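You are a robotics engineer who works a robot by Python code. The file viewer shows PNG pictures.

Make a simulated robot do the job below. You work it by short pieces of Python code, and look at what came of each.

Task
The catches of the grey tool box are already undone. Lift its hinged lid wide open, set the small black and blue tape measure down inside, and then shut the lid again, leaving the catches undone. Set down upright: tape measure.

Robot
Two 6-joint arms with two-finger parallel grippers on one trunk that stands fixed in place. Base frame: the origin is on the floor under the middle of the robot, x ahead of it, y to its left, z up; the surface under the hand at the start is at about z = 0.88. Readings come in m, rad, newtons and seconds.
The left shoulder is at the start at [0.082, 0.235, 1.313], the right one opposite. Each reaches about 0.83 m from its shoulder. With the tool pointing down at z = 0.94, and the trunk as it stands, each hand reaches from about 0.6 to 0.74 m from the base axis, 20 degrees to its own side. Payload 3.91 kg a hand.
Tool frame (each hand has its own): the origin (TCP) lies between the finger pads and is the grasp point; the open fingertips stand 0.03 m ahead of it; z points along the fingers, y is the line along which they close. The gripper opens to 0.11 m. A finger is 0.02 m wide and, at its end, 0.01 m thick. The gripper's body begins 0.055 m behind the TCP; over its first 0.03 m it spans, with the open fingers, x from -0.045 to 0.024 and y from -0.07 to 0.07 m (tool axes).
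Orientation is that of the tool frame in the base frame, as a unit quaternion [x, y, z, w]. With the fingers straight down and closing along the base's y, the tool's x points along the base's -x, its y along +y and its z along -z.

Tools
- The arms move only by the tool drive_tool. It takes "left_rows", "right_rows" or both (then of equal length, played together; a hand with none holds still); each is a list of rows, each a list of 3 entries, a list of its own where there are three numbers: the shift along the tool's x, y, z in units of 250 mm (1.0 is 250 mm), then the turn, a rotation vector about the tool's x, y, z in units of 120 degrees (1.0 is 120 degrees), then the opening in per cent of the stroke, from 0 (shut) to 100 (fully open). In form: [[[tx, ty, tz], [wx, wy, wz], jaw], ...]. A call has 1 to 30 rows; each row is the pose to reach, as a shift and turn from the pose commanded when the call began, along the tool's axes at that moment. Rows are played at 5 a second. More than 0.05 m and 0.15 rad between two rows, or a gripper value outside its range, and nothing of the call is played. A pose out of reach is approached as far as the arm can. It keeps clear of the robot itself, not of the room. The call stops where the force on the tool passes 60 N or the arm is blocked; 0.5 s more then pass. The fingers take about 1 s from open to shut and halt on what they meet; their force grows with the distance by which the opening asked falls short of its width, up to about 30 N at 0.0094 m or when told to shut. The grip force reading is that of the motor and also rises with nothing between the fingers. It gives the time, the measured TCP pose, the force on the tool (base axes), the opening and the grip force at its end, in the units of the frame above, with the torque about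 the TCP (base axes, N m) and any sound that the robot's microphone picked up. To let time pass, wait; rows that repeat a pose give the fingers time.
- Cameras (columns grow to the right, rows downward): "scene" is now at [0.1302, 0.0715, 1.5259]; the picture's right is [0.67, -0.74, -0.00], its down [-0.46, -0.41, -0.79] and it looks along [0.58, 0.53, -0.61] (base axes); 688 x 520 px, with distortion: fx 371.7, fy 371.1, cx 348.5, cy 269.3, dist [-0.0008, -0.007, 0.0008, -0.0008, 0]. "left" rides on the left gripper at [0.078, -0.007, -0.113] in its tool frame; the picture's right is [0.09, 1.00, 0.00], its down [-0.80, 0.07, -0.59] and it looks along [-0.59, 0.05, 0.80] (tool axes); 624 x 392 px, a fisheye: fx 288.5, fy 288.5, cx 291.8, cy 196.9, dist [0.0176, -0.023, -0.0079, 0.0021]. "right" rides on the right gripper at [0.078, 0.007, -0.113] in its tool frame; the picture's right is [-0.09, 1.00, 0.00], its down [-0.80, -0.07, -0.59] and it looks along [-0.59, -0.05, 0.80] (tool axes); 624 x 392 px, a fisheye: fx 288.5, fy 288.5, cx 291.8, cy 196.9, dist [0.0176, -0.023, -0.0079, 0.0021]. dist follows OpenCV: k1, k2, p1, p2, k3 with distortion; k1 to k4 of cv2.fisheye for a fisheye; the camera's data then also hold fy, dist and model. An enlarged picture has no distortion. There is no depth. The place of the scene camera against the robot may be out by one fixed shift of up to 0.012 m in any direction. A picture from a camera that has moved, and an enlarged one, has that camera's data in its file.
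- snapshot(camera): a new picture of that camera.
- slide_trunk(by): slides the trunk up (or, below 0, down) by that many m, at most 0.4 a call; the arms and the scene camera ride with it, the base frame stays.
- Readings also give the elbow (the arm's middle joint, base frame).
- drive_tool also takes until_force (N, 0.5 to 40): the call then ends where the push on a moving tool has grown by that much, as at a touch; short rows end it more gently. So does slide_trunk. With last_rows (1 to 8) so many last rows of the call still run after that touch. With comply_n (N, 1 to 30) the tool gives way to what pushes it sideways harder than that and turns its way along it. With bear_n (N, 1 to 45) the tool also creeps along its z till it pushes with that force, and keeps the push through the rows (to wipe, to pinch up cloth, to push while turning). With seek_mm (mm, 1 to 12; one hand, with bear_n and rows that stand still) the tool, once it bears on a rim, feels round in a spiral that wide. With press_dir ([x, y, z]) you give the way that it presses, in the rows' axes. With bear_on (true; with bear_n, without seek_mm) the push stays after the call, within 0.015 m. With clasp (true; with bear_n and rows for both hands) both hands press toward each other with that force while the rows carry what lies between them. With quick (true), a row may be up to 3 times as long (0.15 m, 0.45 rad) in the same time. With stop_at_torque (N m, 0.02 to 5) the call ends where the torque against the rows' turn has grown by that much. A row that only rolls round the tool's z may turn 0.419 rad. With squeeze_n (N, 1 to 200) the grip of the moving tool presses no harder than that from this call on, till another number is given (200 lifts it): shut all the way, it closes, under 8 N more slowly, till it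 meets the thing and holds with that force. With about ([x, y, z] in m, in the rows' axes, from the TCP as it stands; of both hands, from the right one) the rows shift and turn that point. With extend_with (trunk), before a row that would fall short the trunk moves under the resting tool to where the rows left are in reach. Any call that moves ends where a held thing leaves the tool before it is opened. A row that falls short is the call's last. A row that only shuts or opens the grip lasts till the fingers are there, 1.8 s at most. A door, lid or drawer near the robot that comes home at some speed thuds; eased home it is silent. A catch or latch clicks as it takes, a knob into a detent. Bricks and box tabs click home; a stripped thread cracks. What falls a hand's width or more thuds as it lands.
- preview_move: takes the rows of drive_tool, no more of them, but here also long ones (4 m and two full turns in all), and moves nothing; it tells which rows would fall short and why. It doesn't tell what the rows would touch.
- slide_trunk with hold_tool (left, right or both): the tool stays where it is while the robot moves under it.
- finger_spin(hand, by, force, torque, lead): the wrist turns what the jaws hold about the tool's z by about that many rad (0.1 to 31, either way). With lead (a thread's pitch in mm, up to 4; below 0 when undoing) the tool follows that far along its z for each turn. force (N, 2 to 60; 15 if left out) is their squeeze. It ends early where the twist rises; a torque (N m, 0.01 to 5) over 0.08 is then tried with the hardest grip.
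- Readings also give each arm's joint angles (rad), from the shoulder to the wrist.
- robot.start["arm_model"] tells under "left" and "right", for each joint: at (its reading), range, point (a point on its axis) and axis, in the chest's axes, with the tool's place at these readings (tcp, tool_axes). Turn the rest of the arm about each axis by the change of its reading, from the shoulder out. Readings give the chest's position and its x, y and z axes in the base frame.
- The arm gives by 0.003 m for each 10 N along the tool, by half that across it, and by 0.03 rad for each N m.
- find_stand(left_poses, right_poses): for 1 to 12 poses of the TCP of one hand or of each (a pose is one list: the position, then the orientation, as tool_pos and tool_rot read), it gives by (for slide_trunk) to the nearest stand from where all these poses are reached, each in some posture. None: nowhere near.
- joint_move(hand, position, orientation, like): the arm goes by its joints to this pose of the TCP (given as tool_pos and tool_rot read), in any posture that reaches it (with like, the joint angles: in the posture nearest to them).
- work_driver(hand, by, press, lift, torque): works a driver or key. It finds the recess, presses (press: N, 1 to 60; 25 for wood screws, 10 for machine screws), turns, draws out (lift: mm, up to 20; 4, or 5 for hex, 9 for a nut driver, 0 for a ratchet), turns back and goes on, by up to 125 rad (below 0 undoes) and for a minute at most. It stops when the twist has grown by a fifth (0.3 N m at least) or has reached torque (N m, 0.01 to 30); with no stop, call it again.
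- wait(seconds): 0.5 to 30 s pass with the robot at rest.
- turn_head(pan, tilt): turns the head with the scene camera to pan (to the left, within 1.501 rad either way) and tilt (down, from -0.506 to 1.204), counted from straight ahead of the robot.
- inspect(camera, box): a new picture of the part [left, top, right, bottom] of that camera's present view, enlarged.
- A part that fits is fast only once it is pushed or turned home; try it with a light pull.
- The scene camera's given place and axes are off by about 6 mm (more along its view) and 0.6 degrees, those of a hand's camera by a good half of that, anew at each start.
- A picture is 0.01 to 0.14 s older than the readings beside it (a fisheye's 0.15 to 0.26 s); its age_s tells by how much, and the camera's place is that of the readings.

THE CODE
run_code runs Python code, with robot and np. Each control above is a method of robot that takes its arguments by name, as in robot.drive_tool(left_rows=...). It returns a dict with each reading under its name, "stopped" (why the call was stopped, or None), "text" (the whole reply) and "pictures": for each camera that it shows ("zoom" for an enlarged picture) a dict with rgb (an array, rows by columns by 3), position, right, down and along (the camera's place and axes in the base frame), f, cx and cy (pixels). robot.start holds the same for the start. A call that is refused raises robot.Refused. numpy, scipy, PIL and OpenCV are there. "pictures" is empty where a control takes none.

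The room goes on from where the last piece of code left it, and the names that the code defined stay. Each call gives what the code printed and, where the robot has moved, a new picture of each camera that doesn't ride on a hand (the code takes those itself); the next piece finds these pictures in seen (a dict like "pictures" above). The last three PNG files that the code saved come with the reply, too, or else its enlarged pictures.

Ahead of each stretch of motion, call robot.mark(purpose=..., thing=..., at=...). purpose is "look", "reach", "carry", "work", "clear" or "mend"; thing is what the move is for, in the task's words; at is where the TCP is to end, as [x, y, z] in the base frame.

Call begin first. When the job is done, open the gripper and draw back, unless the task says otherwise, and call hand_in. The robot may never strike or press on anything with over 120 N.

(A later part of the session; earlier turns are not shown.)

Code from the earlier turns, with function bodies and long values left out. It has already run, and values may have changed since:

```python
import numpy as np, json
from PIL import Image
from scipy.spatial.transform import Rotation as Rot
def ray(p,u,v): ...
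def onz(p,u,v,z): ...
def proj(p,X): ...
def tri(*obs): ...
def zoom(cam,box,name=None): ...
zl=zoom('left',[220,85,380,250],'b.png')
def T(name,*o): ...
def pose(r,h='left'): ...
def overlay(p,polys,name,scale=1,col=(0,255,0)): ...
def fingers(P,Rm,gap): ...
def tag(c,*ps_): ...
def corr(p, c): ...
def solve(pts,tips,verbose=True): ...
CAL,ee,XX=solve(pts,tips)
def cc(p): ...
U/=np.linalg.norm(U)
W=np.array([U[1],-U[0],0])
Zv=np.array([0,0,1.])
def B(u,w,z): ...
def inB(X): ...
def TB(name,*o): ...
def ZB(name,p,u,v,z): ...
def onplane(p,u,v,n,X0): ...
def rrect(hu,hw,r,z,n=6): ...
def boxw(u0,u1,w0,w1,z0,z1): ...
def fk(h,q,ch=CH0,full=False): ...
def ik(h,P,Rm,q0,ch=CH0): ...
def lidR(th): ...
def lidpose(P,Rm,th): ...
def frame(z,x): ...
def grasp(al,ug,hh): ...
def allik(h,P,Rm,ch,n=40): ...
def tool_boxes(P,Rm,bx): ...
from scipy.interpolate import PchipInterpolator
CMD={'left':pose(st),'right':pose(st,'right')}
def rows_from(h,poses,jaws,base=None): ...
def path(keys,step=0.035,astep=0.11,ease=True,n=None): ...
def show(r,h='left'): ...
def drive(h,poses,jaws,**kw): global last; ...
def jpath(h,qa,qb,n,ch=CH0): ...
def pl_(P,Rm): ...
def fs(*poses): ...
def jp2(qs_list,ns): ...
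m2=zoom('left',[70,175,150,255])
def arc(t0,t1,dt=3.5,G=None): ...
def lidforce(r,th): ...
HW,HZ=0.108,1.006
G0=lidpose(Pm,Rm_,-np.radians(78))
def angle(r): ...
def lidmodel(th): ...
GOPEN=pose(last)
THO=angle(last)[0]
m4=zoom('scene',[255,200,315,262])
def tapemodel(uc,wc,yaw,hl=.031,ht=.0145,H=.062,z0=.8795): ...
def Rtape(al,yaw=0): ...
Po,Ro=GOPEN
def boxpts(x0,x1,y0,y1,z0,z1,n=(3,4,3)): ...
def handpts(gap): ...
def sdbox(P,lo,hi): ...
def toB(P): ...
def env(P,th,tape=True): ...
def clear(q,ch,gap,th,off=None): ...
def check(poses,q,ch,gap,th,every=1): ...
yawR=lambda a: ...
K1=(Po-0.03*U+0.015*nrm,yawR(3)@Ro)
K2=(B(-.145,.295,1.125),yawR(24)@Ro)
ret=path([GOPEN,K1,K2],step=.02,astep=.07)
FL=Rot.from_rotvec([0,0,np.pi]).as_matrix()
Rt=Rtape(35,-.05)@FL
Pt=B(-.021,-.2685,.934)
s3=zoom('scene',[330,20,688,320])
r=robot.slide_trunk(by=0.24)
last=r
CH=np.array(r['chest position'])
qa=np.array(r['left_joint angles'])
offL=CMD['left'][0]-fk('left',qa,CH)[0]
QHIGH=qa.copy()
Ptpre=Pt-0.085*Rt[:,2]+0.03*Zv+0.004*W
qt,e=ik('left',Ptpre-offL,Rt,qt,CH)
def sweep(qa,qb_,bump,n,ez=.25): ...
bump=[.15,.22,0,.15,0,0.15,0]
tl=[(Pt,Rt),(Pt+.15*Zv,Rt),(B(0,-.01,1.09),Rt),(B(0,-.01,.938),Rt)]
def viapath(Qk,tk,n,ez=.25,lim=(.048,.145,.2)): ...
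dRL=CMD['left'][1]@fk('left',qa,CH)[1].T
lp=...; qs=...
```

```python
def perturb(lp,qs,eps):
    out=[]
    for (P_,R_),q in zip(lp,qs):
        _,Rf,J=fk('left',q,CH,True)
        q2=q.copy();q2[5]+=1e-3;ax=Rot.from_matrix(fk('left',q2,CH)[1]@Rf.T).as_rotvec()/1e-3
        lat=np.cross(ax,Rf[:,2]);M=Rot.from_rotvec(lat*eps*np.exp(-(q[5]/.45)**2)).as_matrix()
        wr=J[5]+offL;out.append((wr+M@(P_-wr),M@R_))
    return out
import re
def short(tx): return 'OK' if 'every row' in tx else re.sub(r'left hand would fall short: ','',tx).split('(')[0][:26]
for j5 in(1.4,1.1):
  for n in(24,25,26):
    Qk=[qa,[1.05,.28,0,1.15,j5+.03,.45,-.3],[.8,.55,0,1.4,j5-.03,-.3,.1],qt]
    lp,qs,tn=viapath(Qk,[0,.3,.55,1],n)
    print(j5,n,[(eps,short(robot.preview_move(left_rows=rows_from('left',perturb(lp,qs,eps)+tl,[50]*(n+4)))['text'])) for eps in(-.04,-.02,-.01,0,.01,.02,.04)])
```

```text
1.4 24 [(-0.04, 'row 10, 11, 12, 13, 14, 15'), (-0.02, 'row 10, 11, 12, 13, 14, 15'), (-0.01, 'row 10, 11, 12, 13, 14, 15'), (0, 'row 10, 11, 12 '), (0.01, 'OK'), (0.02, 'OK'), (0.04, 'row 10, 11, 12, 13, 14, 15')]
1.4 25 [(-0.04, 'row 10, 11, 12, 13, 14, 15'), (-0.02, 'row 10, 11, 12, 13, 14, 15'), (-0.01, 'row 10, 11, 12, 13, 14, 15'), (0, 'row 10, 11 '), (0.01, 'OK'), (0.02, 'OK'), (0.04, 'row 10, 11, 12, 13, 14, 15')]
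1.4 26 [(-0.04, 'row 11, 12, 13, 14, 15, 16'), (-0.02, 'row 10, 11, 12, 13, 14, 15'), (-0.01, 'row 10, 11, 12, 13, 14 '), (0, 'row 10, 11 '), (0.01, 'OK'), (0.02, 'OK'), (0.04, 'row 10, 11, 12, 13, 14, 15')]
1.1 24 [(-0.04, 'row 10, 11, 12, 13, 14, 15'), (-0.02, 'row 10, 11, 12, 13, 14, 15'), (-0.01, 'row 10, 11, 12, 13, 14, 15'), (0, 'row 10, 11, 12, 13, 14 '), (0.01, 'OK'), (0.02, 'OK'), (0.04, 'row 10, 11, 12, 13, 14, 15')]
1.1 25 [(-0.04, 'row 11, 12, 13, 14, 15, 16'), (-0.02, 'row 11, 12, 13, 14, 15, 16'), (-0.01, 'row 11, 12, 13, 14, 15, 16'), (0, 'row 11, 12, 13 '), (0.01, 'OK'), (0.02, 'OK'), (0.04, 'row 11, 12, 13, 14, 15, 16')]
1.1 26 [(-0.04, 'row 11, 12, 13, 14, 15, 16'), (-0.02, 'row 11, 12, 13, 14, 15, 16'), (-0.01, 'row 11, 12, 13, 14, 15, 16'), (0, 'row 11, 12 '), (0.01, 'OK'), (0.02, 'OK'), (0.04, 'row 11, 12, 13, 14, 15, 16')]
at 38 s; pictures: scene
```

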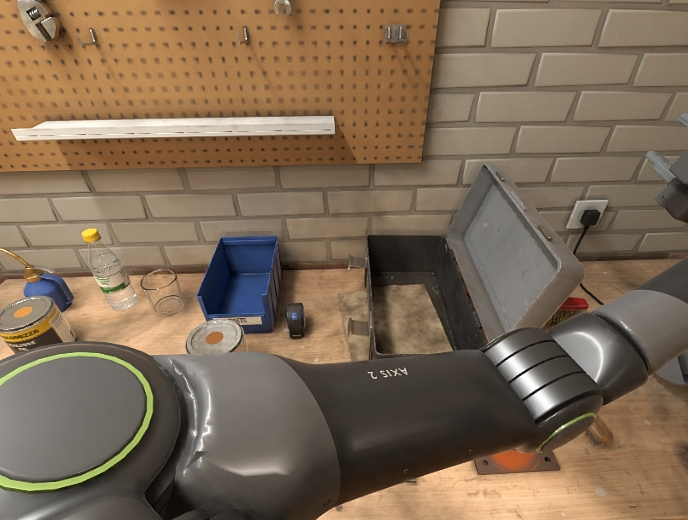

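```python
j5=1.3;n=25
Qk=[qa,[1.05,.28,0,1.15,j5+.03,.45,-.3],[.8,.57,0,1.42,j5-.03,-.3,.1],qt]
lp,qs,tn=viapath(Qk,[0,.3,.55,1],n,ez=.15)
lp=perturb(lp,qs,.015);SWEEP=(lp,qs)
print([inB(p[0]).round(2) for p in lp[::3]],min(clear(q,CH,.066,THO)[0] for q in qs))
tx=robot.preview_move(left_rows=rows_from('left',lp+tl,[50]*(n+4)))['text'];print(tx);assert 'every row' in tx
al=[CMD['left']]+lp
print(max(np.linalg.norm(al[i+1][0]-al[i][0]) for i in range(n)),max(Rot.from_matrix(al[i+1][1]@al[i][1].T).magnitude() for i in range(n)))
robot.mark(purpose='reach',thing='tape measure',at=Pt.tolist())
jw=np.linspace(40,60,n)
r=drive('left',lp[:14],jw[:14]);print(qs[13])
assert not r['stopped'] and np.abs(np.array(r['left_joint angles'])-qs[13]).max()<.3
r=drive('left',lp[14:],jw[14:])
L3=robot.snapshot(camera='left')['pictures']['left'];tag('L',L3)
tm=tapemodel(-.013,-.269,-.05,hl=.034,ht=.0155,H=.067)
overlay(cc(L3),tm+boxw(-.03,.2,-.48,-.327,.88,1.003),'a.png',2)
```

```text
[array([-0.12,  0.27,  1.38]), array([-0.04,  0.19,  1.44]), array([0.01, 0.13, 1.47]), array([0.  , 0.11, 1.43]), array([-0.01,  0.08,  1.34]), array([-0.02,  0.02,  1.23]), array([-0.03, -0.06,  1.13]), array([-0.05, -0.16,  1.07]), array([-0.07, -0.26,  1.03])] (0.029, 'fingers', 'bin')
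every row is in reach
0.043774936421922477 0.14537694050199385
t 42.4 stopped None | box [-0.0179  0.0652  1.305 ] gap 0.0562 grip 0.0
 F(u,w,z) [-0.2  0.1 -0.1] T [-0.01 -0.01  0.03] q [0.665, 0.672, 0.0, 1.534, 1.173, -0.59, 0.302] elbow [-0.2648 -0.2965  1.1411] chest [0.006, 0.0011, 1.3332]
 err vs cmd [-0.0004  0.0002  0.0014] [ 0.001 -0.004  0.002]
[ 0.659   0.6768  0.      1.533   1.1895 -0.5891  0.2953]
t 45.3 stopped None | box [-0.0691 -0.262   1.034 ] gap 0.0661 grip 0.0
 F(u,w,z) [-0.8  0.1  0.2] T [ 0.01 -0.04  0.02] q [0.037, 0.983, 0.0, 1.902, 0.487, -1.478, 1.045] elbow [-0.3433 -0.4946  1.141 ] chest [0.0062, 0.0023, 1.3332]
 err vs cmd [0.0006 0.     0.0004] [-0.002 -0.004 -0.003]
at 45 s; pictures: scene, a.png
```

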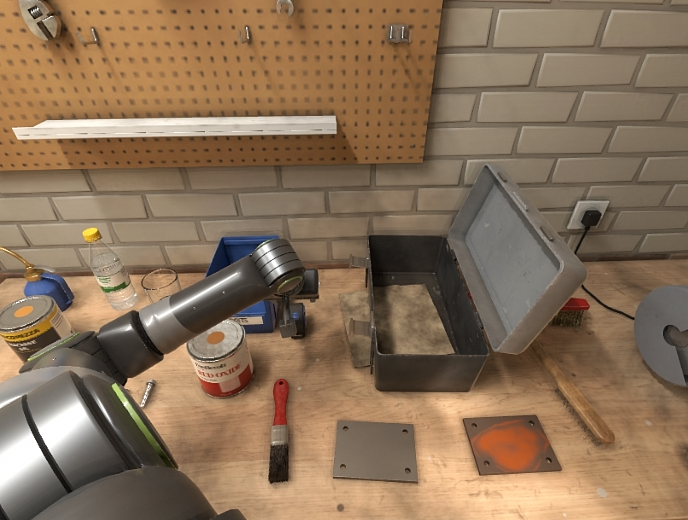

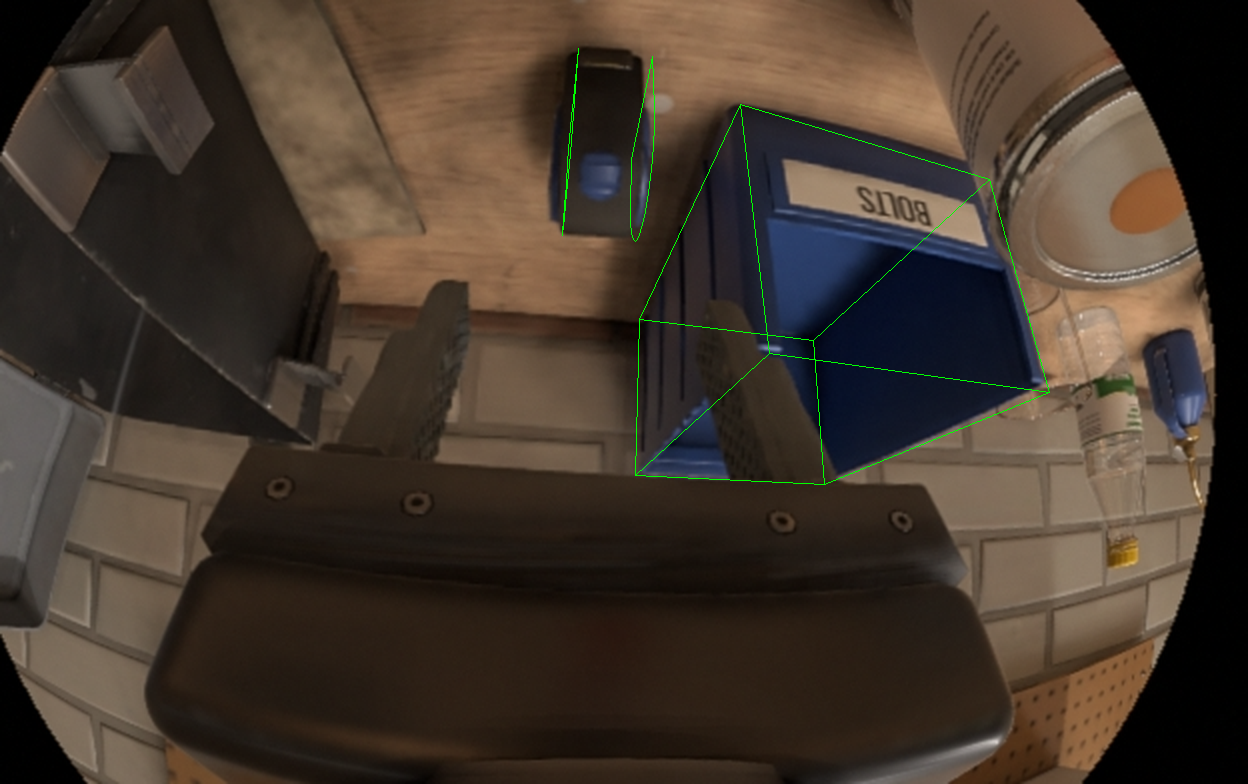

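```python
n1=zoom('left',[250,10,400,190]);tag('L',n1)
overlay(cc(n1),tm+boxw(-.03,.2,-.48,-.327,.88,1.003)+[[XX['t_s3']],[XX['btn']]],'a.png',1.8)
for nm,p_,uv in(('btn',L3,(300.5,88)),):
    TB(nm,(L3,300.5,88),(m2,358/1.3,400/1.3))
    TB(nm,(L3,300.5,88),(m2,358/1.3,400/1.3),(zl,499,135),(m4,433/1.3,248/1.3))
ZB('spot',L3,331,51.5,.8795);print(inB(XX['t_s3']))
```

```text
btn [-0.0341 -0.2659  0.9418] [0.0015, 0.0015]
btn [-0.035  -0.2672  0.9407] [0.0021, 0.0024, 0.0023, 0.0009]
spot [-0.0212 -0.2929  0.8795]
[-0.0223 -0.2963  0.8795]
at 45 s; pictures: a.png
```

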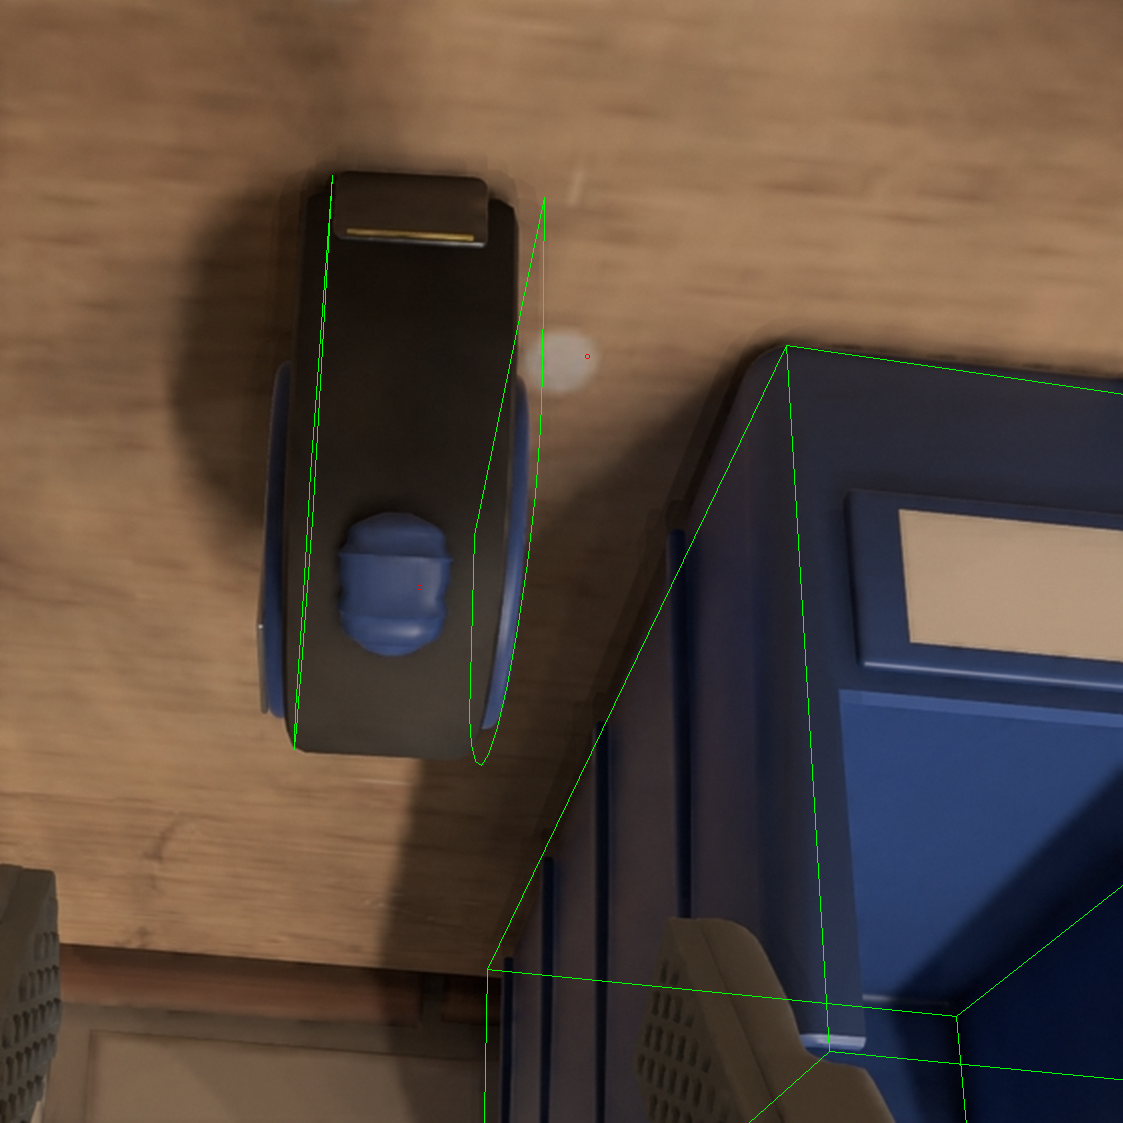

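```python
Pt=B(-.022,-.2655,.934);Rt=Rtape(35,-.05)@FL
robot.mark(purpose='reach',thing='tape measure',at=Pt.tolist())
lp=path([CMD['left'],(Pt-.045*Rt[:,2],Rt),(Pt,Rt)],step=.018)
r=drive('left',lp,np.linspace(60,53,len(lp)))
n2=zoom('left',[215,70,385,240]);tag('L',n2);Image.fromarray(n2['rgb']).save('a.png')
assert not r['stopped'] and np.linalg.norm(r['left_ft_force'])<2.5
r=drive('left',[(Pt,Rt)]*2,0)
n3=zoom('left',[215,70,385,240]);tag('L',n3);Image.fromarray(n3['rgb']).save('b.png')
```

```text
t 47.8 stopped None | box [-0.0222 -0.2651  0.9342] gap 0.0579 grip 0.0
 F(u,w,z) [-0.2 -0.5 -0.5] T [ 0.01  0.05 -0.01] q [0.098, 0.777, 0.0, 1.529, 0.328, -1.204, 0.852] elbow [-0.3587 -0.447   1.0895] chest [0.0059, 0.0024, 1.3332]
 err vs cmd [-0.0002  0.0004  0.0002] [-0.002 -0.001 -0.003]
t 49.5 stopped None | box [-0.0222 -0.2651  0.9338] gap 0.0318 grip 29.9
 F(u,w,z) [-0.9 -0.2  0.6] T [ 0.   -0.08 -0.01] q [0.096, 0.777, 0.0, 1.531, 0.326, -1.201, 0.853] elbow [-0.3587 -0.447   1.0895] chest [0.0061, 0.0026, 1.3332]
 err vs cmd [-0.0002  0.0004 -0.0002] [-0.001 -0.004 -0.003]
at 50 s; pictures: scene, a.png, b.png
```

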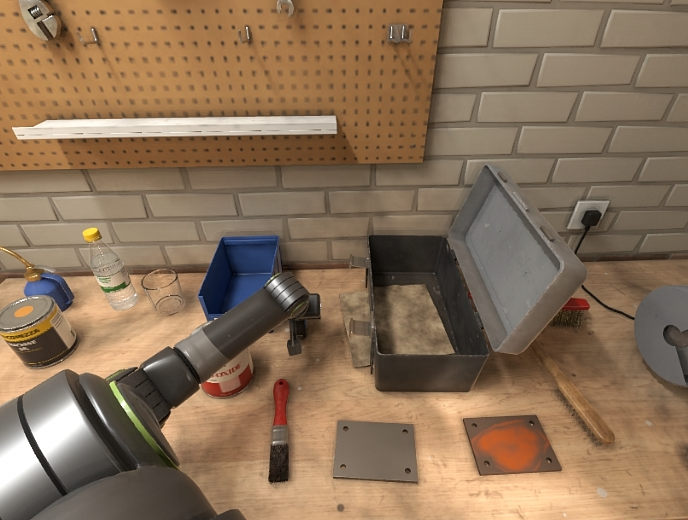

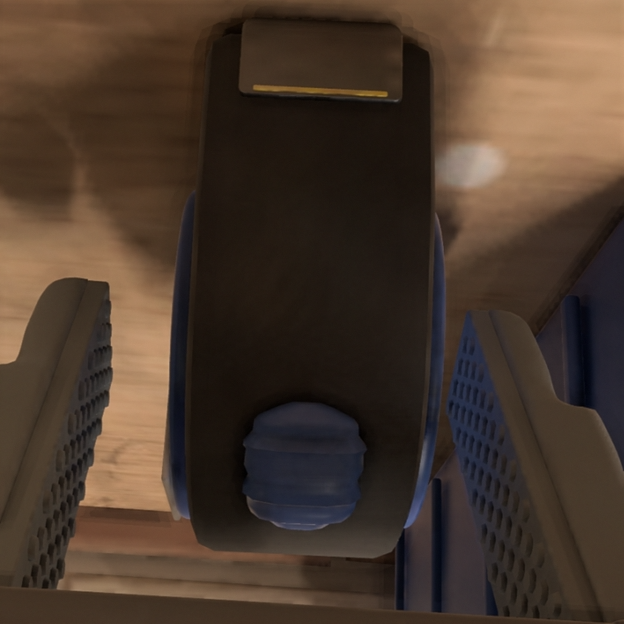

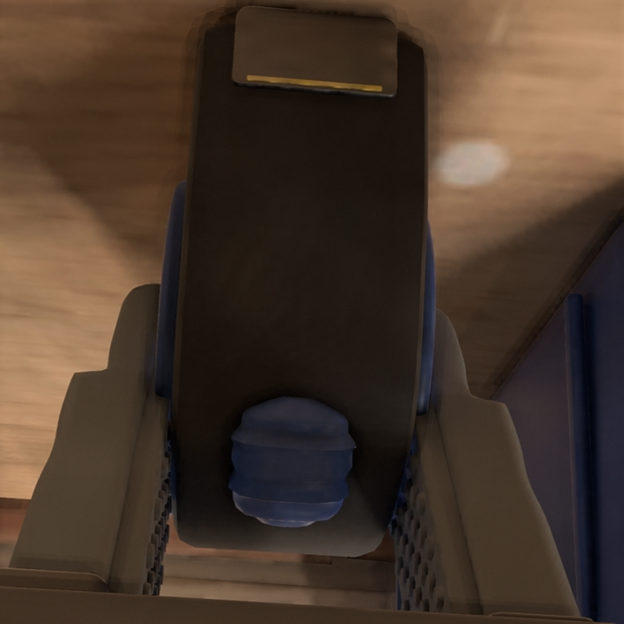

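```python
Rp=Rtape(35,0.0)@FL
Pplace=B(.005,-.005,.940)
keys=[CMD['left'],(Pt+.05*Zv-.004*U+.003*W,Rt),(B(-.025,-.235,1.07),Rt),(B(-.01,-.13,1.105),Rp),(B(.003,-.025,1.075),Rp),(B(.005,-.005,1.01),Rp),(B(.005,-.005,.955),Rp)]
lp=path(keys,step=.027)
qq=check(lp,np.array(last['left_joint angles']),CH,.032,THO,every=2)
def tapeclear(P_):
    pts_=boxpts(-.04,.045,-.02,.02,-.055,.015,(4,3,4));pts_=P_+pts_[:,:1]*U+pts_[:,1:2]*W+pts_[:,2:]*Zv
    return min((round(float(d.min()),3),k) for k,d in env(pts_,THO).items() if k!='bench')
print(len(lp),[tapeclear(p[0]) for p in lp])
tx=robot.preview_move(left_rows=rows_from('left',lp,[0]*len(lp)))['text'];print(tx)
```

```text
[-0.023 -0.265  0.948] [ 0.09  0.8   0.    1.57  0.35 -1.24  0.87] 0.0 [(0.011, 'body', 'bin'), (0.029, 'fingers', 'bench'), (0.029, 'fingers', 'bin')]
[-0.026 -0.263  0.981] [ 0.09  0.86  0.    1.65  0.4  -1.32  0.9 ] 0.0 [(0.031, 'fingers', 'bin'), (0.039, 'body', 'bin'), (0.056, 'body', 'catch')]
[-0.027 -0.255  1.023] [ 0.13  0.93  0.    1.73  0.47 -1.42  0.94] 0.0 [(0.04, 'fingers', 'bin'), (0.072, 'body', 'catch'), (0.075, 'body', 'bin')]
[-0.025 -0.239  1.065] [ 0.21  0.96  0.    1.77  0.51 -1.53  0.94] 0.0 [(0.069, 'fingers', 'bin'), (0.098, 'fingers', 'catch'), (0.102, 'body', 'catch')]
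[-0.021 -0.206  1.088] [ 0.32  0.9   0.    1.76  0.46 -1.63  0.89] 0.0 [(0.094, 'fingers', 'boxF'), (0.101, 'fingers', 'catch'), (0.101, 'upper', 'can')]
[-0.013 -0.153  1.103] [ 0.47  0.76  0.    1.69  0.34 -1.72  0.8 ] 0.0 [(0.072, 'fingers', 'boxF'), (0.086, 'upper', 'can'), (0.107, 'fore', 'can')]
[-0.006 -0.1    1.102] [ 0.59  0.61  0.    1.58  0.19 -1.72  0.74] 0.0 [(0.068, 'fingers', 'boxF'), (0.1, 'upper', 'can'), (0.11, 'fingers', 'catch')]
[ 0.    -0.047  1.088] [ 0.68  0.48  0.    1.44  0.06 -1.67  0.71] 0.0 [(0.057, 'fingers', 'boxF'), (0.098, 'fingers', 'catch'), (0.113, 'cam', 'boxF')]
[ 0.004 -0.019  1.066] [ 0.71  0.41  0.    1.32 -0.02 -1.59  0.72] 0.0 [(0.059, 'fingers', 'boxF'), (0.094, 'body', 'boxF'), (0.094, 'body', 'lid')]
[ 0.005 -0.006  1.022] [ 0.7   0.36  0.    1.21 -0.07 -1.46  0.74] 0.0 [(0.057, 'fingers', 'boxF'), (0.058, 'body', 'boxF'), (0.066, 'body', 'boxB')]
[ 0.005 -0.005  0.985] [ 0.67  0.33  0.    1.13 -0.09 -1.36  0.76] 0.0 [(0.036, 'body', 'boxF'), (0.046, 'body', 'boxB'), (0.049, 'cam', 'boxN')]
[ 0.005 -0.005  0.955] [ 0.66  0.31  0.    1.06 -0.11 -1.27  0.78] 0.0 [(0.034, 'body', 'boxF'), (0.034, 'cam', 'boxN'), (0.036, 'fingers', 'bench')]
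23 [(0.042, 'bin'), (0.043, 'bin'), (0.044, 'bin'), (0.047, 'bin'), (0.052, 'bin'), (0.059, 'bin'), (0.068, 'bin'), (0.064, 'catch'), (0.055, 'catch'), (0.054, 'catch'), (0.052, 'boxF'), (0.045, 'boxF'), (0.042, 'boxF'), (0.037, 'boxF'), (0.04, 'boxF'), (0.049, 'boxF'), (0.056, 'boxF'), (0.064, 'boxF'), (0.069, 'boxF'), (0.07, 'boxF'), (0.07, 'boxF'), (0.07, 'boxF'), (0.07, 'boxF')]
every row is in reach
at 50 s; pictures: scene
```

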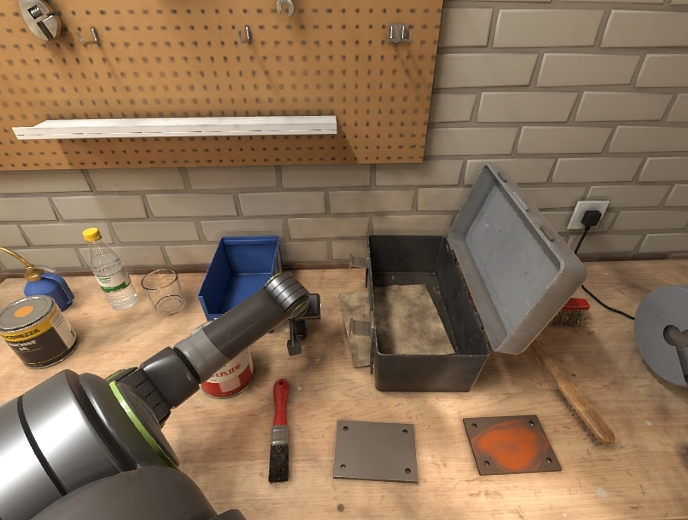

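```python
robot.mark(purpose='carry',thing='tape measure',at=Pplace.tolist())
r=drive('left',lp,0)
n4=zoom('left',[215,70,385,240]);tag('L',n4);Image.fromarray(n4['rgb']).save('a.png')
assert not r['stopped'] and r['left_finger_gap']>.028 and np.linalg.norm(r['left_ft_force'])<4.5
dn=[(B(.005,-.005,z),Rp) for z in np.arange(.9525,.9285,-.002)]
r=drive('left',dn,0,until_force=2.5)
n5=robot.snapshot(camera='left')['pictures']['left'];tag('L',n5);Image.fromarray(n5['rgb']).resize((1248,784),Image.LANCZOS).save('b.png')
```

```text
t 54.7 stopped None | box [ 0.005  -0.0065  0.9553] gap 0.0318 grip 30.2
 F(u,w,z) [ 0.3 -0.  -2.7] T [-0.   -0.07 -0.04] q [0.667, 0.314, 0.0, 1.056, -0.119, -1.269, 0.78] elbow [-0.3254 -0.2003  1.0894] chest [0.0076, 0.0012, 1.3344]
 err vs cmd [ 0.     -0.0015  0.0003] [ 0.006 -0.004  0.002]
t 57.0 stopped stopped in row 9 (left hand): the force on the tool changed by as much as was asked; the commanded pose now lies on the row's line, as far along as the tool got | box [ 0.0058 -0.0037  0.9443] gap 0.0318 grip 29.1
 F(u,w,z) [ 0.   0.7 -1.2] T [-0.01  0.    0.02] q [0.663, 0.305, 0.0, 1.019, -0.131, -1.23, 0.791] elbow [-0.3277 -0.1997  1.0848] chest [0.0074, 0.0009, 1.3344]
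 err vs cmd [0. 0. 0.] [0. 0. 0.]
at 57 s; pictures: scene, a.png, b.png
```

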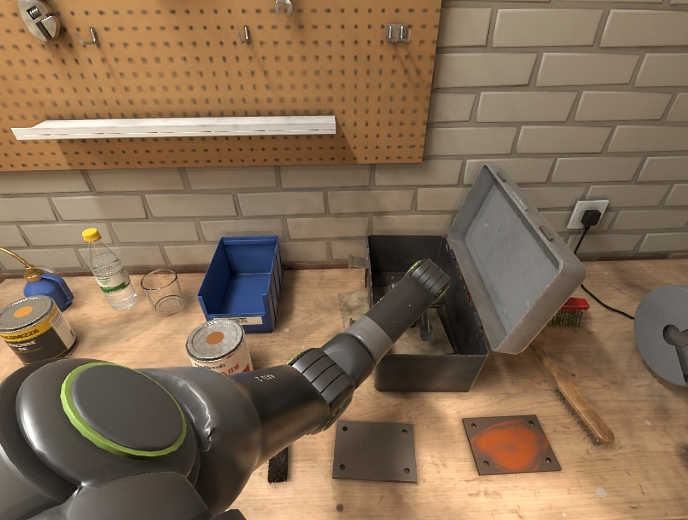

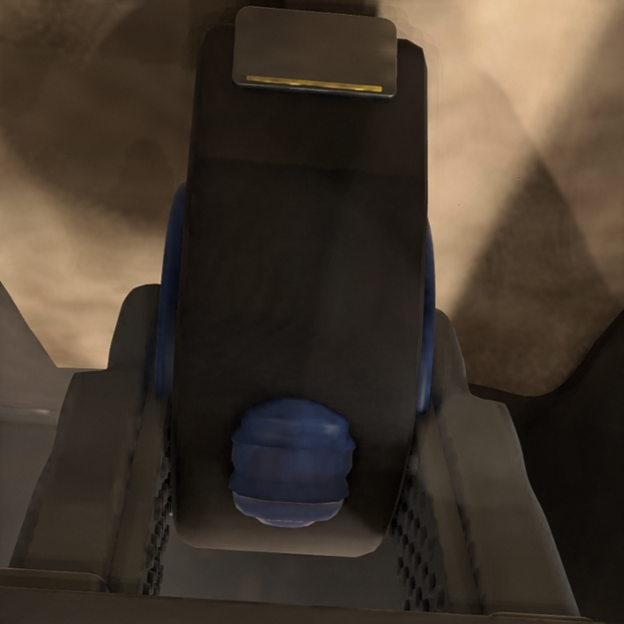

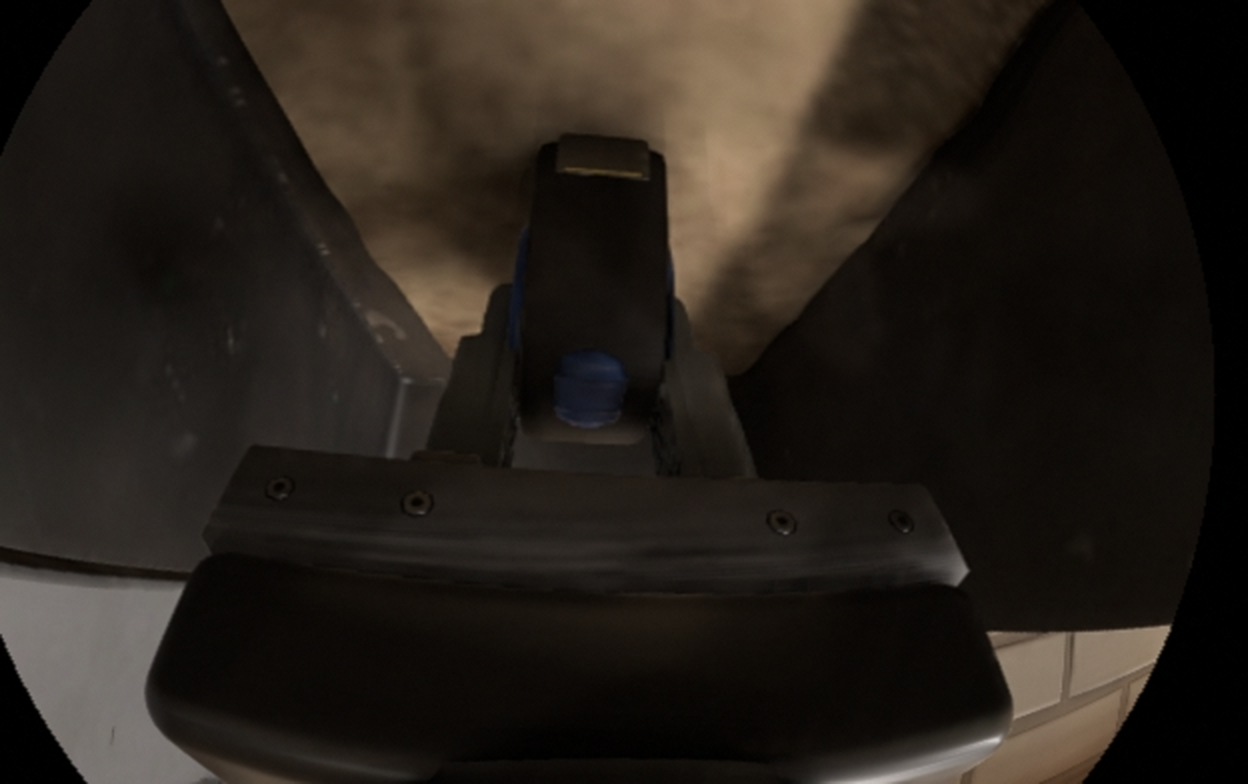

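```python
Pp,Rp_=CMD['left']
Pup=B(-.03,-.005,1.085)
robot.mark(purpose='clear',thing='tape measure',at=Pup.tolist())
r=drive('left',[CMD['left']],55)
lp=path([CMD['left'],(Pp+.05*Zv-.012*U,Rp_),(Pup,Rp)],step=.025)
r=drive('left',lp,55)
n5=robot.snapshot(camera='left')['pictures']['left'];tag('L',n5)
overlay(cc(n5),tapemodel(.014,-.004,0,hl=.034,ht=.0155,H=.067,z0=.89),'a.png',2)
s4=zoom('scene',[335,225,505,400],'b.png')
```

```text
t 57.7 stopped None | box [ 0.0052 -0.0046  0.9431] gap 0.0608 grip 0.1
 F(u,w,z) [-0.2  0.1  0.2] T [0.   0.01 0.  ] q [0.663, 0.307, 0.0, 1.016, -0.129, -1.229, 0.791] elbow [-0.329  -0.1993  1.0863] chest [0.0072, 0.0009, 1.3344]
 err vs cmd [-0.0007 -0.0009 -0.0012] [-0.002  0.001 -0.   ]
t 60.3 stopped None | box [-0.0291 -0.007   1.083 ] gap 0.0608 grip 0.1
 F(u,w,z) [-0.7  0.3  0.2] T [-0.01 -0.02 -0.01] q [0.703, 0.36, 0.0, 1.447, -0.065, -1.7, 0.723] elbow [-0.3109 -0.2043  1.1033] chest [0.0072, 0.0008, 1.3344]
 err vs cmd [ 0.0009 -0.002  -0.002 ] [-0.003  0.    -0.003]
at 60 s; pictures: scene, a.png, b.png
```

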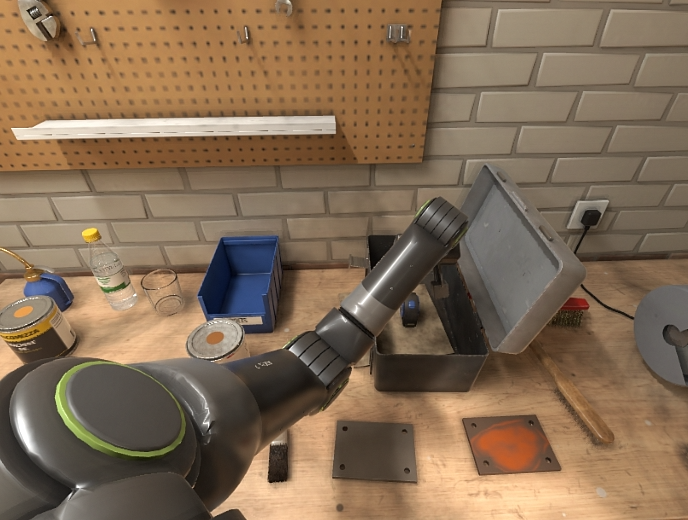

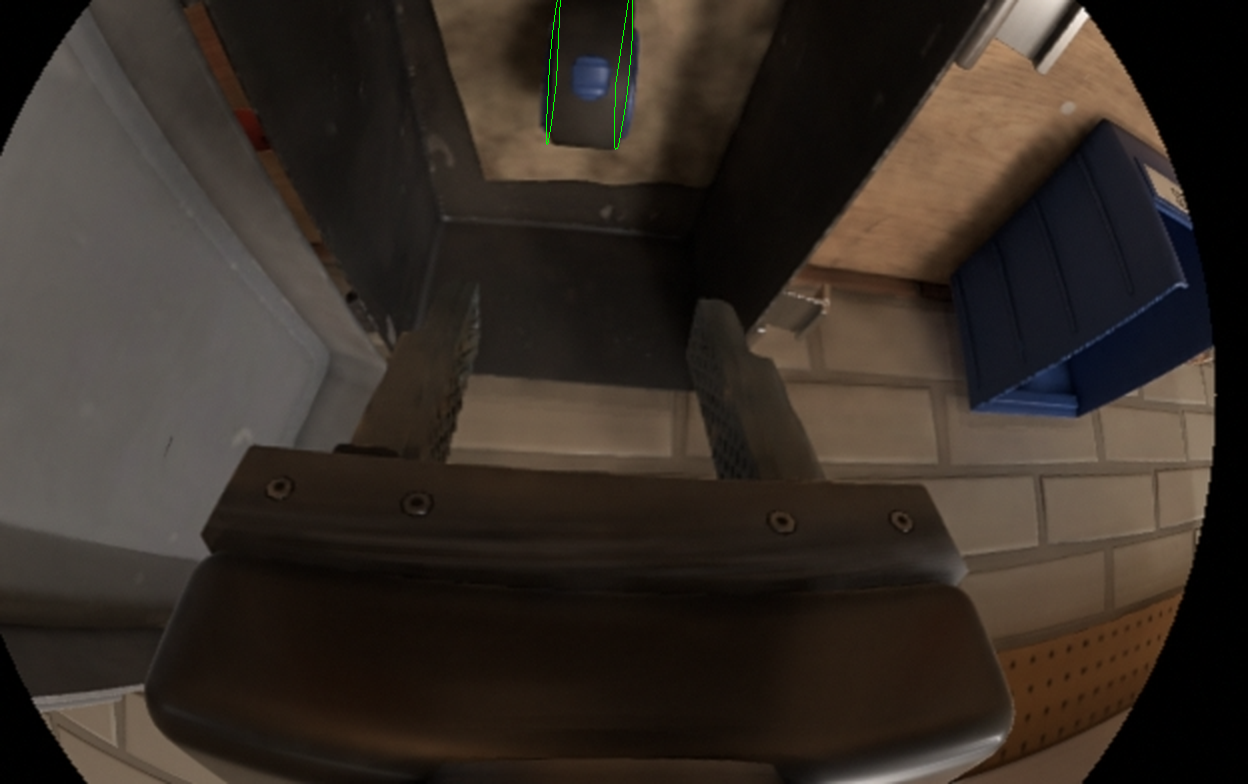

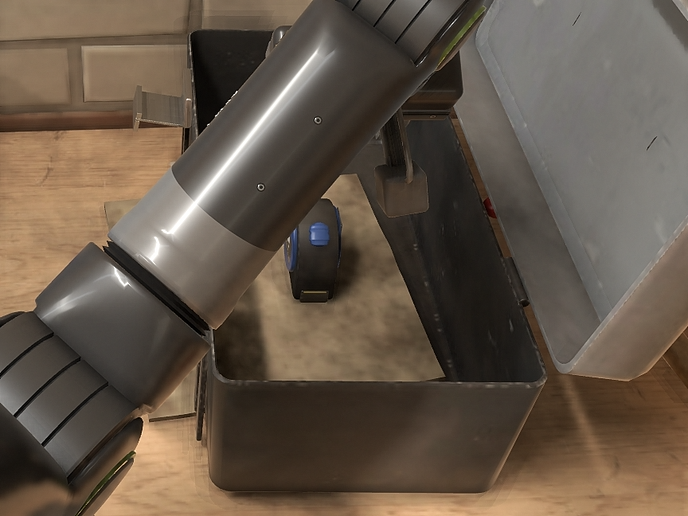

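```python
CH=np.array(last['chest position']);CA=np.array(last['chest axes']).T
qa=np.array(last['left_joint angles']);CMD['left']=pose(last);offL=CMD['left'][0]-fk('left',qa,CH)[0];dRL=CMD['left'][1]@fk('left',qa,CH)[1].T
print(offL,Rot.from_matrix(dRL).as_rotvec())
KH=(K2[0]+.2385*Zv,K2[1])
qh,e=ik('left',KH[0]-offL,dRL.T@KH[1],QHIGH,CH);print(qh,e)
best=[]
for j5 in(1.3,1.1):
  for n in(23,25):
    Qk=[qa,[.8,.50,0,1.35,j5-.03,-.3,.1],[1.05,.25,0,1.12,j5+.03,.45,-.3],qh]
    lp,qs,tn=viapath(Qk,[0,.42,.68,1],n,ez=.15)
    print(j5,n,round(tn,1),'zmax',round(max(p[0][2] for p in lp),2),min(clear(q,CH,.06,THO)[0] for q in qs))
    print([(eps,short(robot.preview_move(left_rows=rows_from('left',perturb(lp,qs,eps),[50]*n))['text'])) for eps in(-.02,-.01,0,.01,.015,.02,.03,.04)])
print([inB(p[0]).round(2) for p in lp[::2]])
```

```text
[ 0.0043  0.0018 -0.0041] [-0.0028  0.0011 -0.0031]
[ 1.2761 -0.2373  0.      0.8397  1.7602  1.1646 -0.7481] 5.809987981764355e-11
1.3 23 23.2 zmax 1.46 (-0.001, 'fingers', 'lid')
[(-0.02, 'row 15, 16, 17, 18, 19, 20'), (-0.01, 'row 15, 16 '), (0, 'OK'), (0.01, 'OK'), (0.015, 'OK'), (0.02, 'OK'), (0.03, 'row 15, 16, 17, 18, 19, 20'), (0.04, 'row 15, 16, 17 ')]
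1.3 25 23.2 zmax 1.46 (-0.001, 'fingers', 'lid')
[(-0.02, 'row 16, 17, 18, 19, 20, 21'), (-0.01, 'row 16, 17, 18, 19, 20, 21'), (0, 'row 16 '), (0.01, 'OK'), (0.015, 'OK'), (0.02, 'OK'), (0.03, 'row 16, 17, 18, 19, 20, 21'), (0.04, 'row 16, 17, 18, 19, 20 ')]
1.1 23 23.2 zmax 1.47 (0.005, 'fingers', 'lid')
[(-0.02, 'row 14, 15, 16, 17, 18, 19'), (-0.01, 'row 14, 15, 16 '), (0, 'OK'), (0.01, 'OK'), (0.015, 'OK'), (0.02, 'OK'), (0.03, 'row 14, 15, 16, 17, 18, 19'), (0.04, 'row 14, 15, 16, 17 ')]
1.1 25 23.2 zmax 1.47 (0.005, 'fingers', 'lid')
[(-0.02, 'row 15, 16, 17, 18, 19, 20'), (-0.01, 'row 15, 16, 17, 18, 19, 20'), (0, 'row 15 '), (0.01, 'OK'), (0.015, 'OK'), (0.02, 'OK'), (0.03, 'row 15, 16, 17, 18, 19, 20'), (0.04, 'row 15, 16, 17 ')]
[array([-0.02,  0.01,  1.09]), array([-0.02,  0.04,  1.11]), array([-0.01,  0.07,  1.14]), array([-0.02,  0.1 ,  1.18]), array([-0.02,  0.13,  1.23]), array([-0.01,  0.13,  1.3 ]), array([0.01, 0.12, 1.35]), array([0.01, 0.11, 1.41]), array([-0.  ,  0.14,  1.46]), array([-0.03,  0.17,  1.47]), array([-0.06,  0.21,  1.45]), array([-0.1 ,  0.25,  1.41]), array([-0.15,  0.29,  1.36])]
at 60 s; pictures: scene
```

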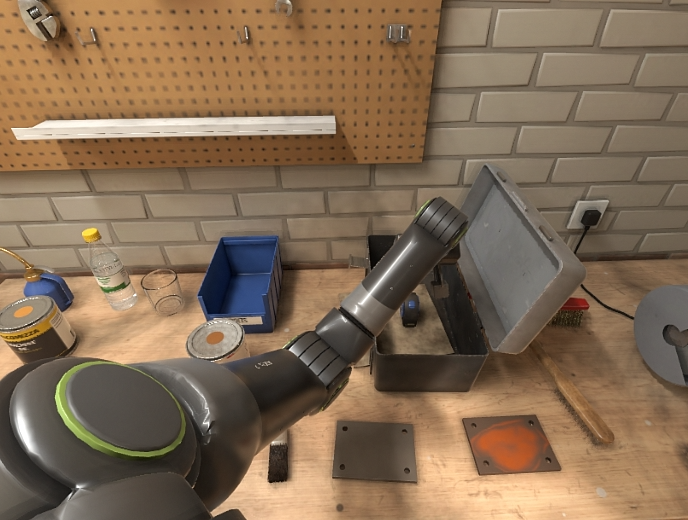

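```python
j5=1.1;n=25
Qk=[qa,[.70,.60,0,1.53,.58,-.98,.42],[.8,.56,0,1.40,j5-.05,-.3,.1],[1.05,.26,0,1.12,j5+.03,.45,-.3],qh]
lp,qs,tn=viapath(Qk,[0,.22,.44,.69,1],n,ez=.12)
print(round(tn,1),[inB(p[0]).round(2) for p in lp[::2]],sorted(clear(q,CH,.06,THO)[0] for q in qs)[:3])
print([(eps,short(robot.preview_move(left_rows=rows_from('left',perturb(lp,qs,eps),[50]*n))['text'])) for eps in(-.01,0,.005,.01,.015,.02,.03)])
al=[CMD['left']]+perturb(lp,qs,.012)
print(max(np.linalg.norm(al[i+1][0]-al[i][0]) for i in range(n)),max(Rot.from_matrix(al[i+1][1]@al[i][1].T).magnitude() for i in range(n)),qs[:,5].round(2))
```

```text
22.7 [array([-0.02, -0.  ,  1.1 ]), array([0.01, 0.01, 1.14]), array([0.02, 0.03, 1.18]), array([0.01, 0.05, 1.23]), array([0.  , 0.08, 1.27]), array([-0.  ,  0.1 ,  1.33]), array([0.01, 0.1 , 1.38]), array([0.01, 0.1 , 1.43]), array([0.  , 0.13, 1.46]), array([-0.03,  0.17,  1.47]), array([-0.06,  0.21,  1.44]), array([-0.1 ,  0.25,  1.4 ]), array([-0.15,  0.29,  1.36])] [(0.063, 'fore', 'lid'), (0.065, 'fingers', 'lid'), (0.066, 'fore', 'lid')]
[(-0.01, 'row 15, 16, 17 '), (0, 'OK'), (0.005, 'OK'), (0.01, 'OK'), (0.015, 'OK'), (0.02, 'OK'), (0.03, 'row 15, 16, 17, 18, 19, 20')]
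0.03866372746853488 0.13850119682866693 [-1.61 -1.52 -1.43 -1.33 -1.22 -1.12 -1.   -0.89 -0.77 -0.66 -0.53 -0.4
 -0.26 -0.12  0.02  0.17  0.33  0.5   0.65  0.77  0.88  0.97  1.04  1.11
  1.16]
at 60 s; pictures: scene
```

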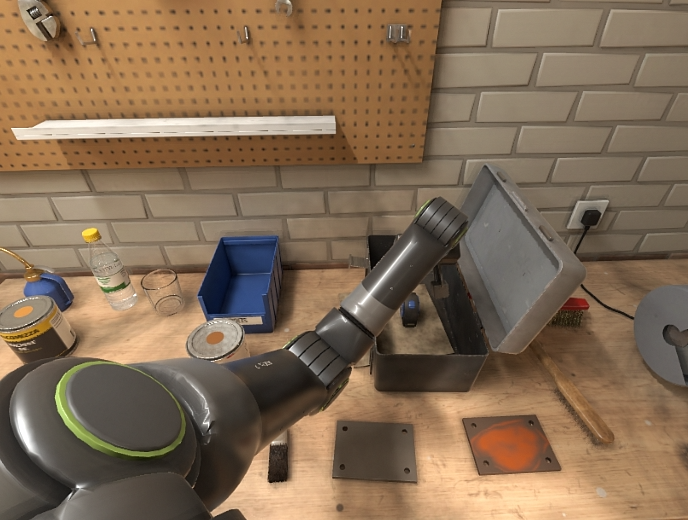

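```python
robot.mark(purpose='reach',thing='handle on the lid of the grey tool box',at=GOPEN[0].tolist())
r=drive('left',perturb(lp,qs,.011),np.linspace(55,40,n));print(qh)
CH=np.array(last['chest position']);CA=np.array(last['chest axes']).T
qn=np.array(r['left_joint angles']);offL=pose(r)[0]-fk('left',qn,CH)[0]
print([(dz,clear(qn,CH+[0,0,dz],.044,THO)[0]) for dz in(0,-.08,-.11,-.14,-.17,-.2,-.24)])
s5=zoom('scene',[335,150,600,400]);tag('S',s5);overlay(cc(s5),lidmodel(THO),'a.png',1.5)
```

```text
t 66.5 stopped None | box [-0.1469  0.2961  1.365 ] gap 0.0445 grip 0.0
 F(u,w,z) [-0.6 -0.5  0.5] T [-0.01  0.   -0.01] q [1.279, -0.239, 0.0, 0.843, 1.763, 1.169, -0.752] elbow [-0.427   0.0204  1.2387] chest [0.0084, -0.001, 1.3343]
 err vs cmd [-0.0019  0.0011  0.0015] [0.001 0.003 0.005]
[ 1.2761 -0.2373  0.      0.8397  1.7602  1.1646 -0.7481]
[(0, (0.117, 'body', 'lid')), (-0.08, (0.046, 'body', 'lid')), (-0.11, (0.031, 'body', 'lid')), (-0.14, (0.025, 'body', 'lid')), (-0.17, (0.023, 'body', 'lid')), (-0.2, (0.032, 'body', 'lid')), (-0.24, (0.044, 'body', 'lid'))]
at 67 s; pictures: scene, a.png
```

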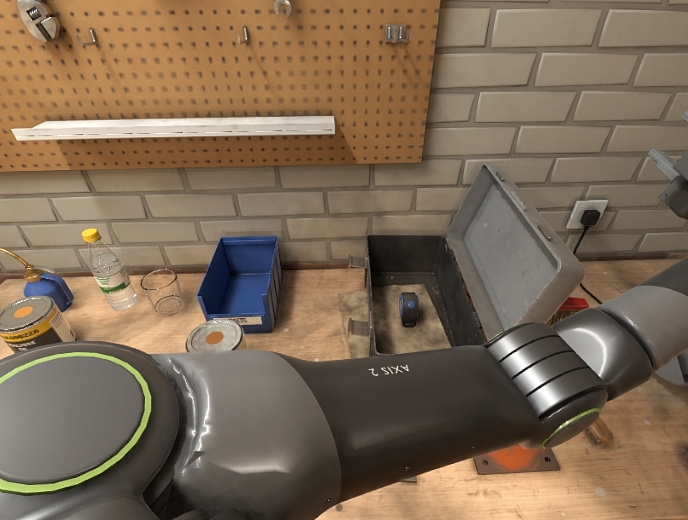

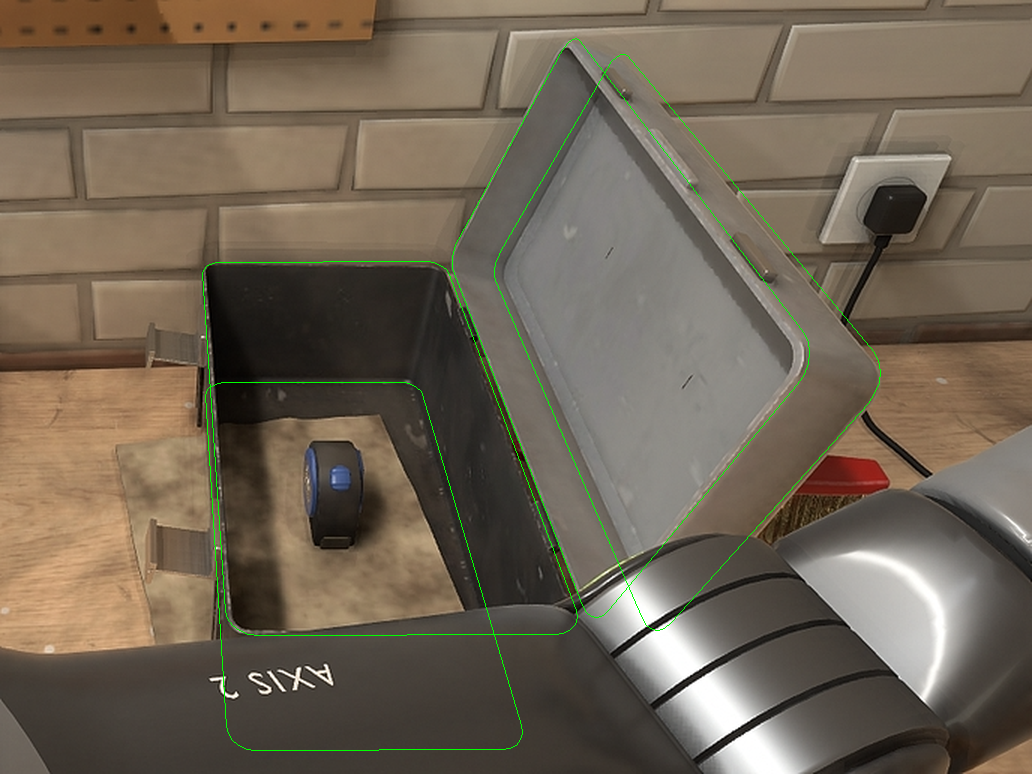

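```python
r=robot.slide_trunk(by=-0.22);last=r;CMD['left']=(CMD['left'][0]-.2185*Zv,CMD['left'][1]);show(r)
CH=np.array(last['chest position']);CA=np.array(last['chest axes']).T
qn=np.array(r['left_joint angles']);offL=pose(r)[0]-fk('left',qn,CH)[0]
app=path([CMD['left'],(B(-.124,.252,1.09),yawR(11)@Ro),K1],step=.02,astep=.07)
check(app+[GOPEN],qn,CH,.044,THO,every=2)
tx=robot.preview_move(left_rows=rows_from('left',app+[GOPEN],[40]*(len(app)+1)))['text'];print(tx);assert 'every row' in tx
r=drive('left',app,40)
g3=zoom('left',[225,60,365,240]);tag('L',g3)
def hmodel(th):
    H=B(0,HW,HZ);M=lidR(np.radians(th));g=inB(G0[0])
    return [[H+M@(p-H) for p in poly] for poly in boxw(-.066,.066,g[1]-.011,g[1]+.011,1.070,1.0775)]
overlay(cc(g3),hmodel(THO),'a.png',1.5)
```

```text
t 69.7 stopped None | box [-0.1463  0.2956  1.1464] gap 0.0445 grip 0.1
 F(u,w,z) [-0.5 -0.3  0.2] T [-0.03  0.03 -0.03] q [1.279, -0.239, 0.0, 0.834, 1.759, 1.169, -0.745] elbow [-0.4265  0.02    1.0192] chest [0.005, -0.0014, 1.1152]
 err vs cmd [-0.0013  0.0006  0.0014] [0.001 0.003 0.005]
[-0.143  0.289  1.134] [ 1.25 -0.24  0.    0.84  1.73  1.18 -0.72] 0.0 [(0.035, 'body', 'lid'), (0.063, 'upper', 'bench'), (0.064, 'cam', 'grinder')]
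[-0.136  0.271  1.108] [ 1.22 -0.24  0.    0.81  1.66  1.25 -0.66] 0.0 [(0.031, 'body', 'lid'), (0.054, 'upper', 'bench'), (0.06, 'fingers', 'lid')]
[-0.124  0.252  1.09 ] [ 1.22 -0.22  0.    0.74  1.62  1.33 -0.59] 0.0 [(0.025, 'body', 'lid'), (0.045, 'fingers', 'lid'), (0.054, 'upper', 'bench')]
[-0.11   0.235  1.082] [ 1.26 -0.19  0.    0.63  1.61  1.41 -0.52] 0.0 [(0.018, 'body', 'lid'), (0.028, 'fingers', 'lid'), (0.067, 'fore', 'brush')]
[-0.075  0.214  1.086] [ 1.36 -0.12  0.    0.43  1.65  1.44 -0.41] 0.0 [(0.003, 'body', 'lid'), (0.005, 'fingers', 'lid'), (0.044, 'fore', 'lid')]
every row is in reach
t 72.5 stopped None | box [-0.1063  0.2301  1.0804] gap 0.0445 grip 0.1
 F(u,w,z) [ 0.3 -0.  -1.2] T [ 0.01 -0.01  0.01] q [1.281, -0.176, 0.0, 0.585, 1.607, 1.435, -0.489] elbow [-0.404   0.0121  1.021 ] chest [0.0054, -0.0013, 1.1151]
 err vs cmd [-0.0015  0.0013 -0.001 ] [ 0.003 -0.003 -0.   ]
at 72 s; pictures: scene, a.png
```

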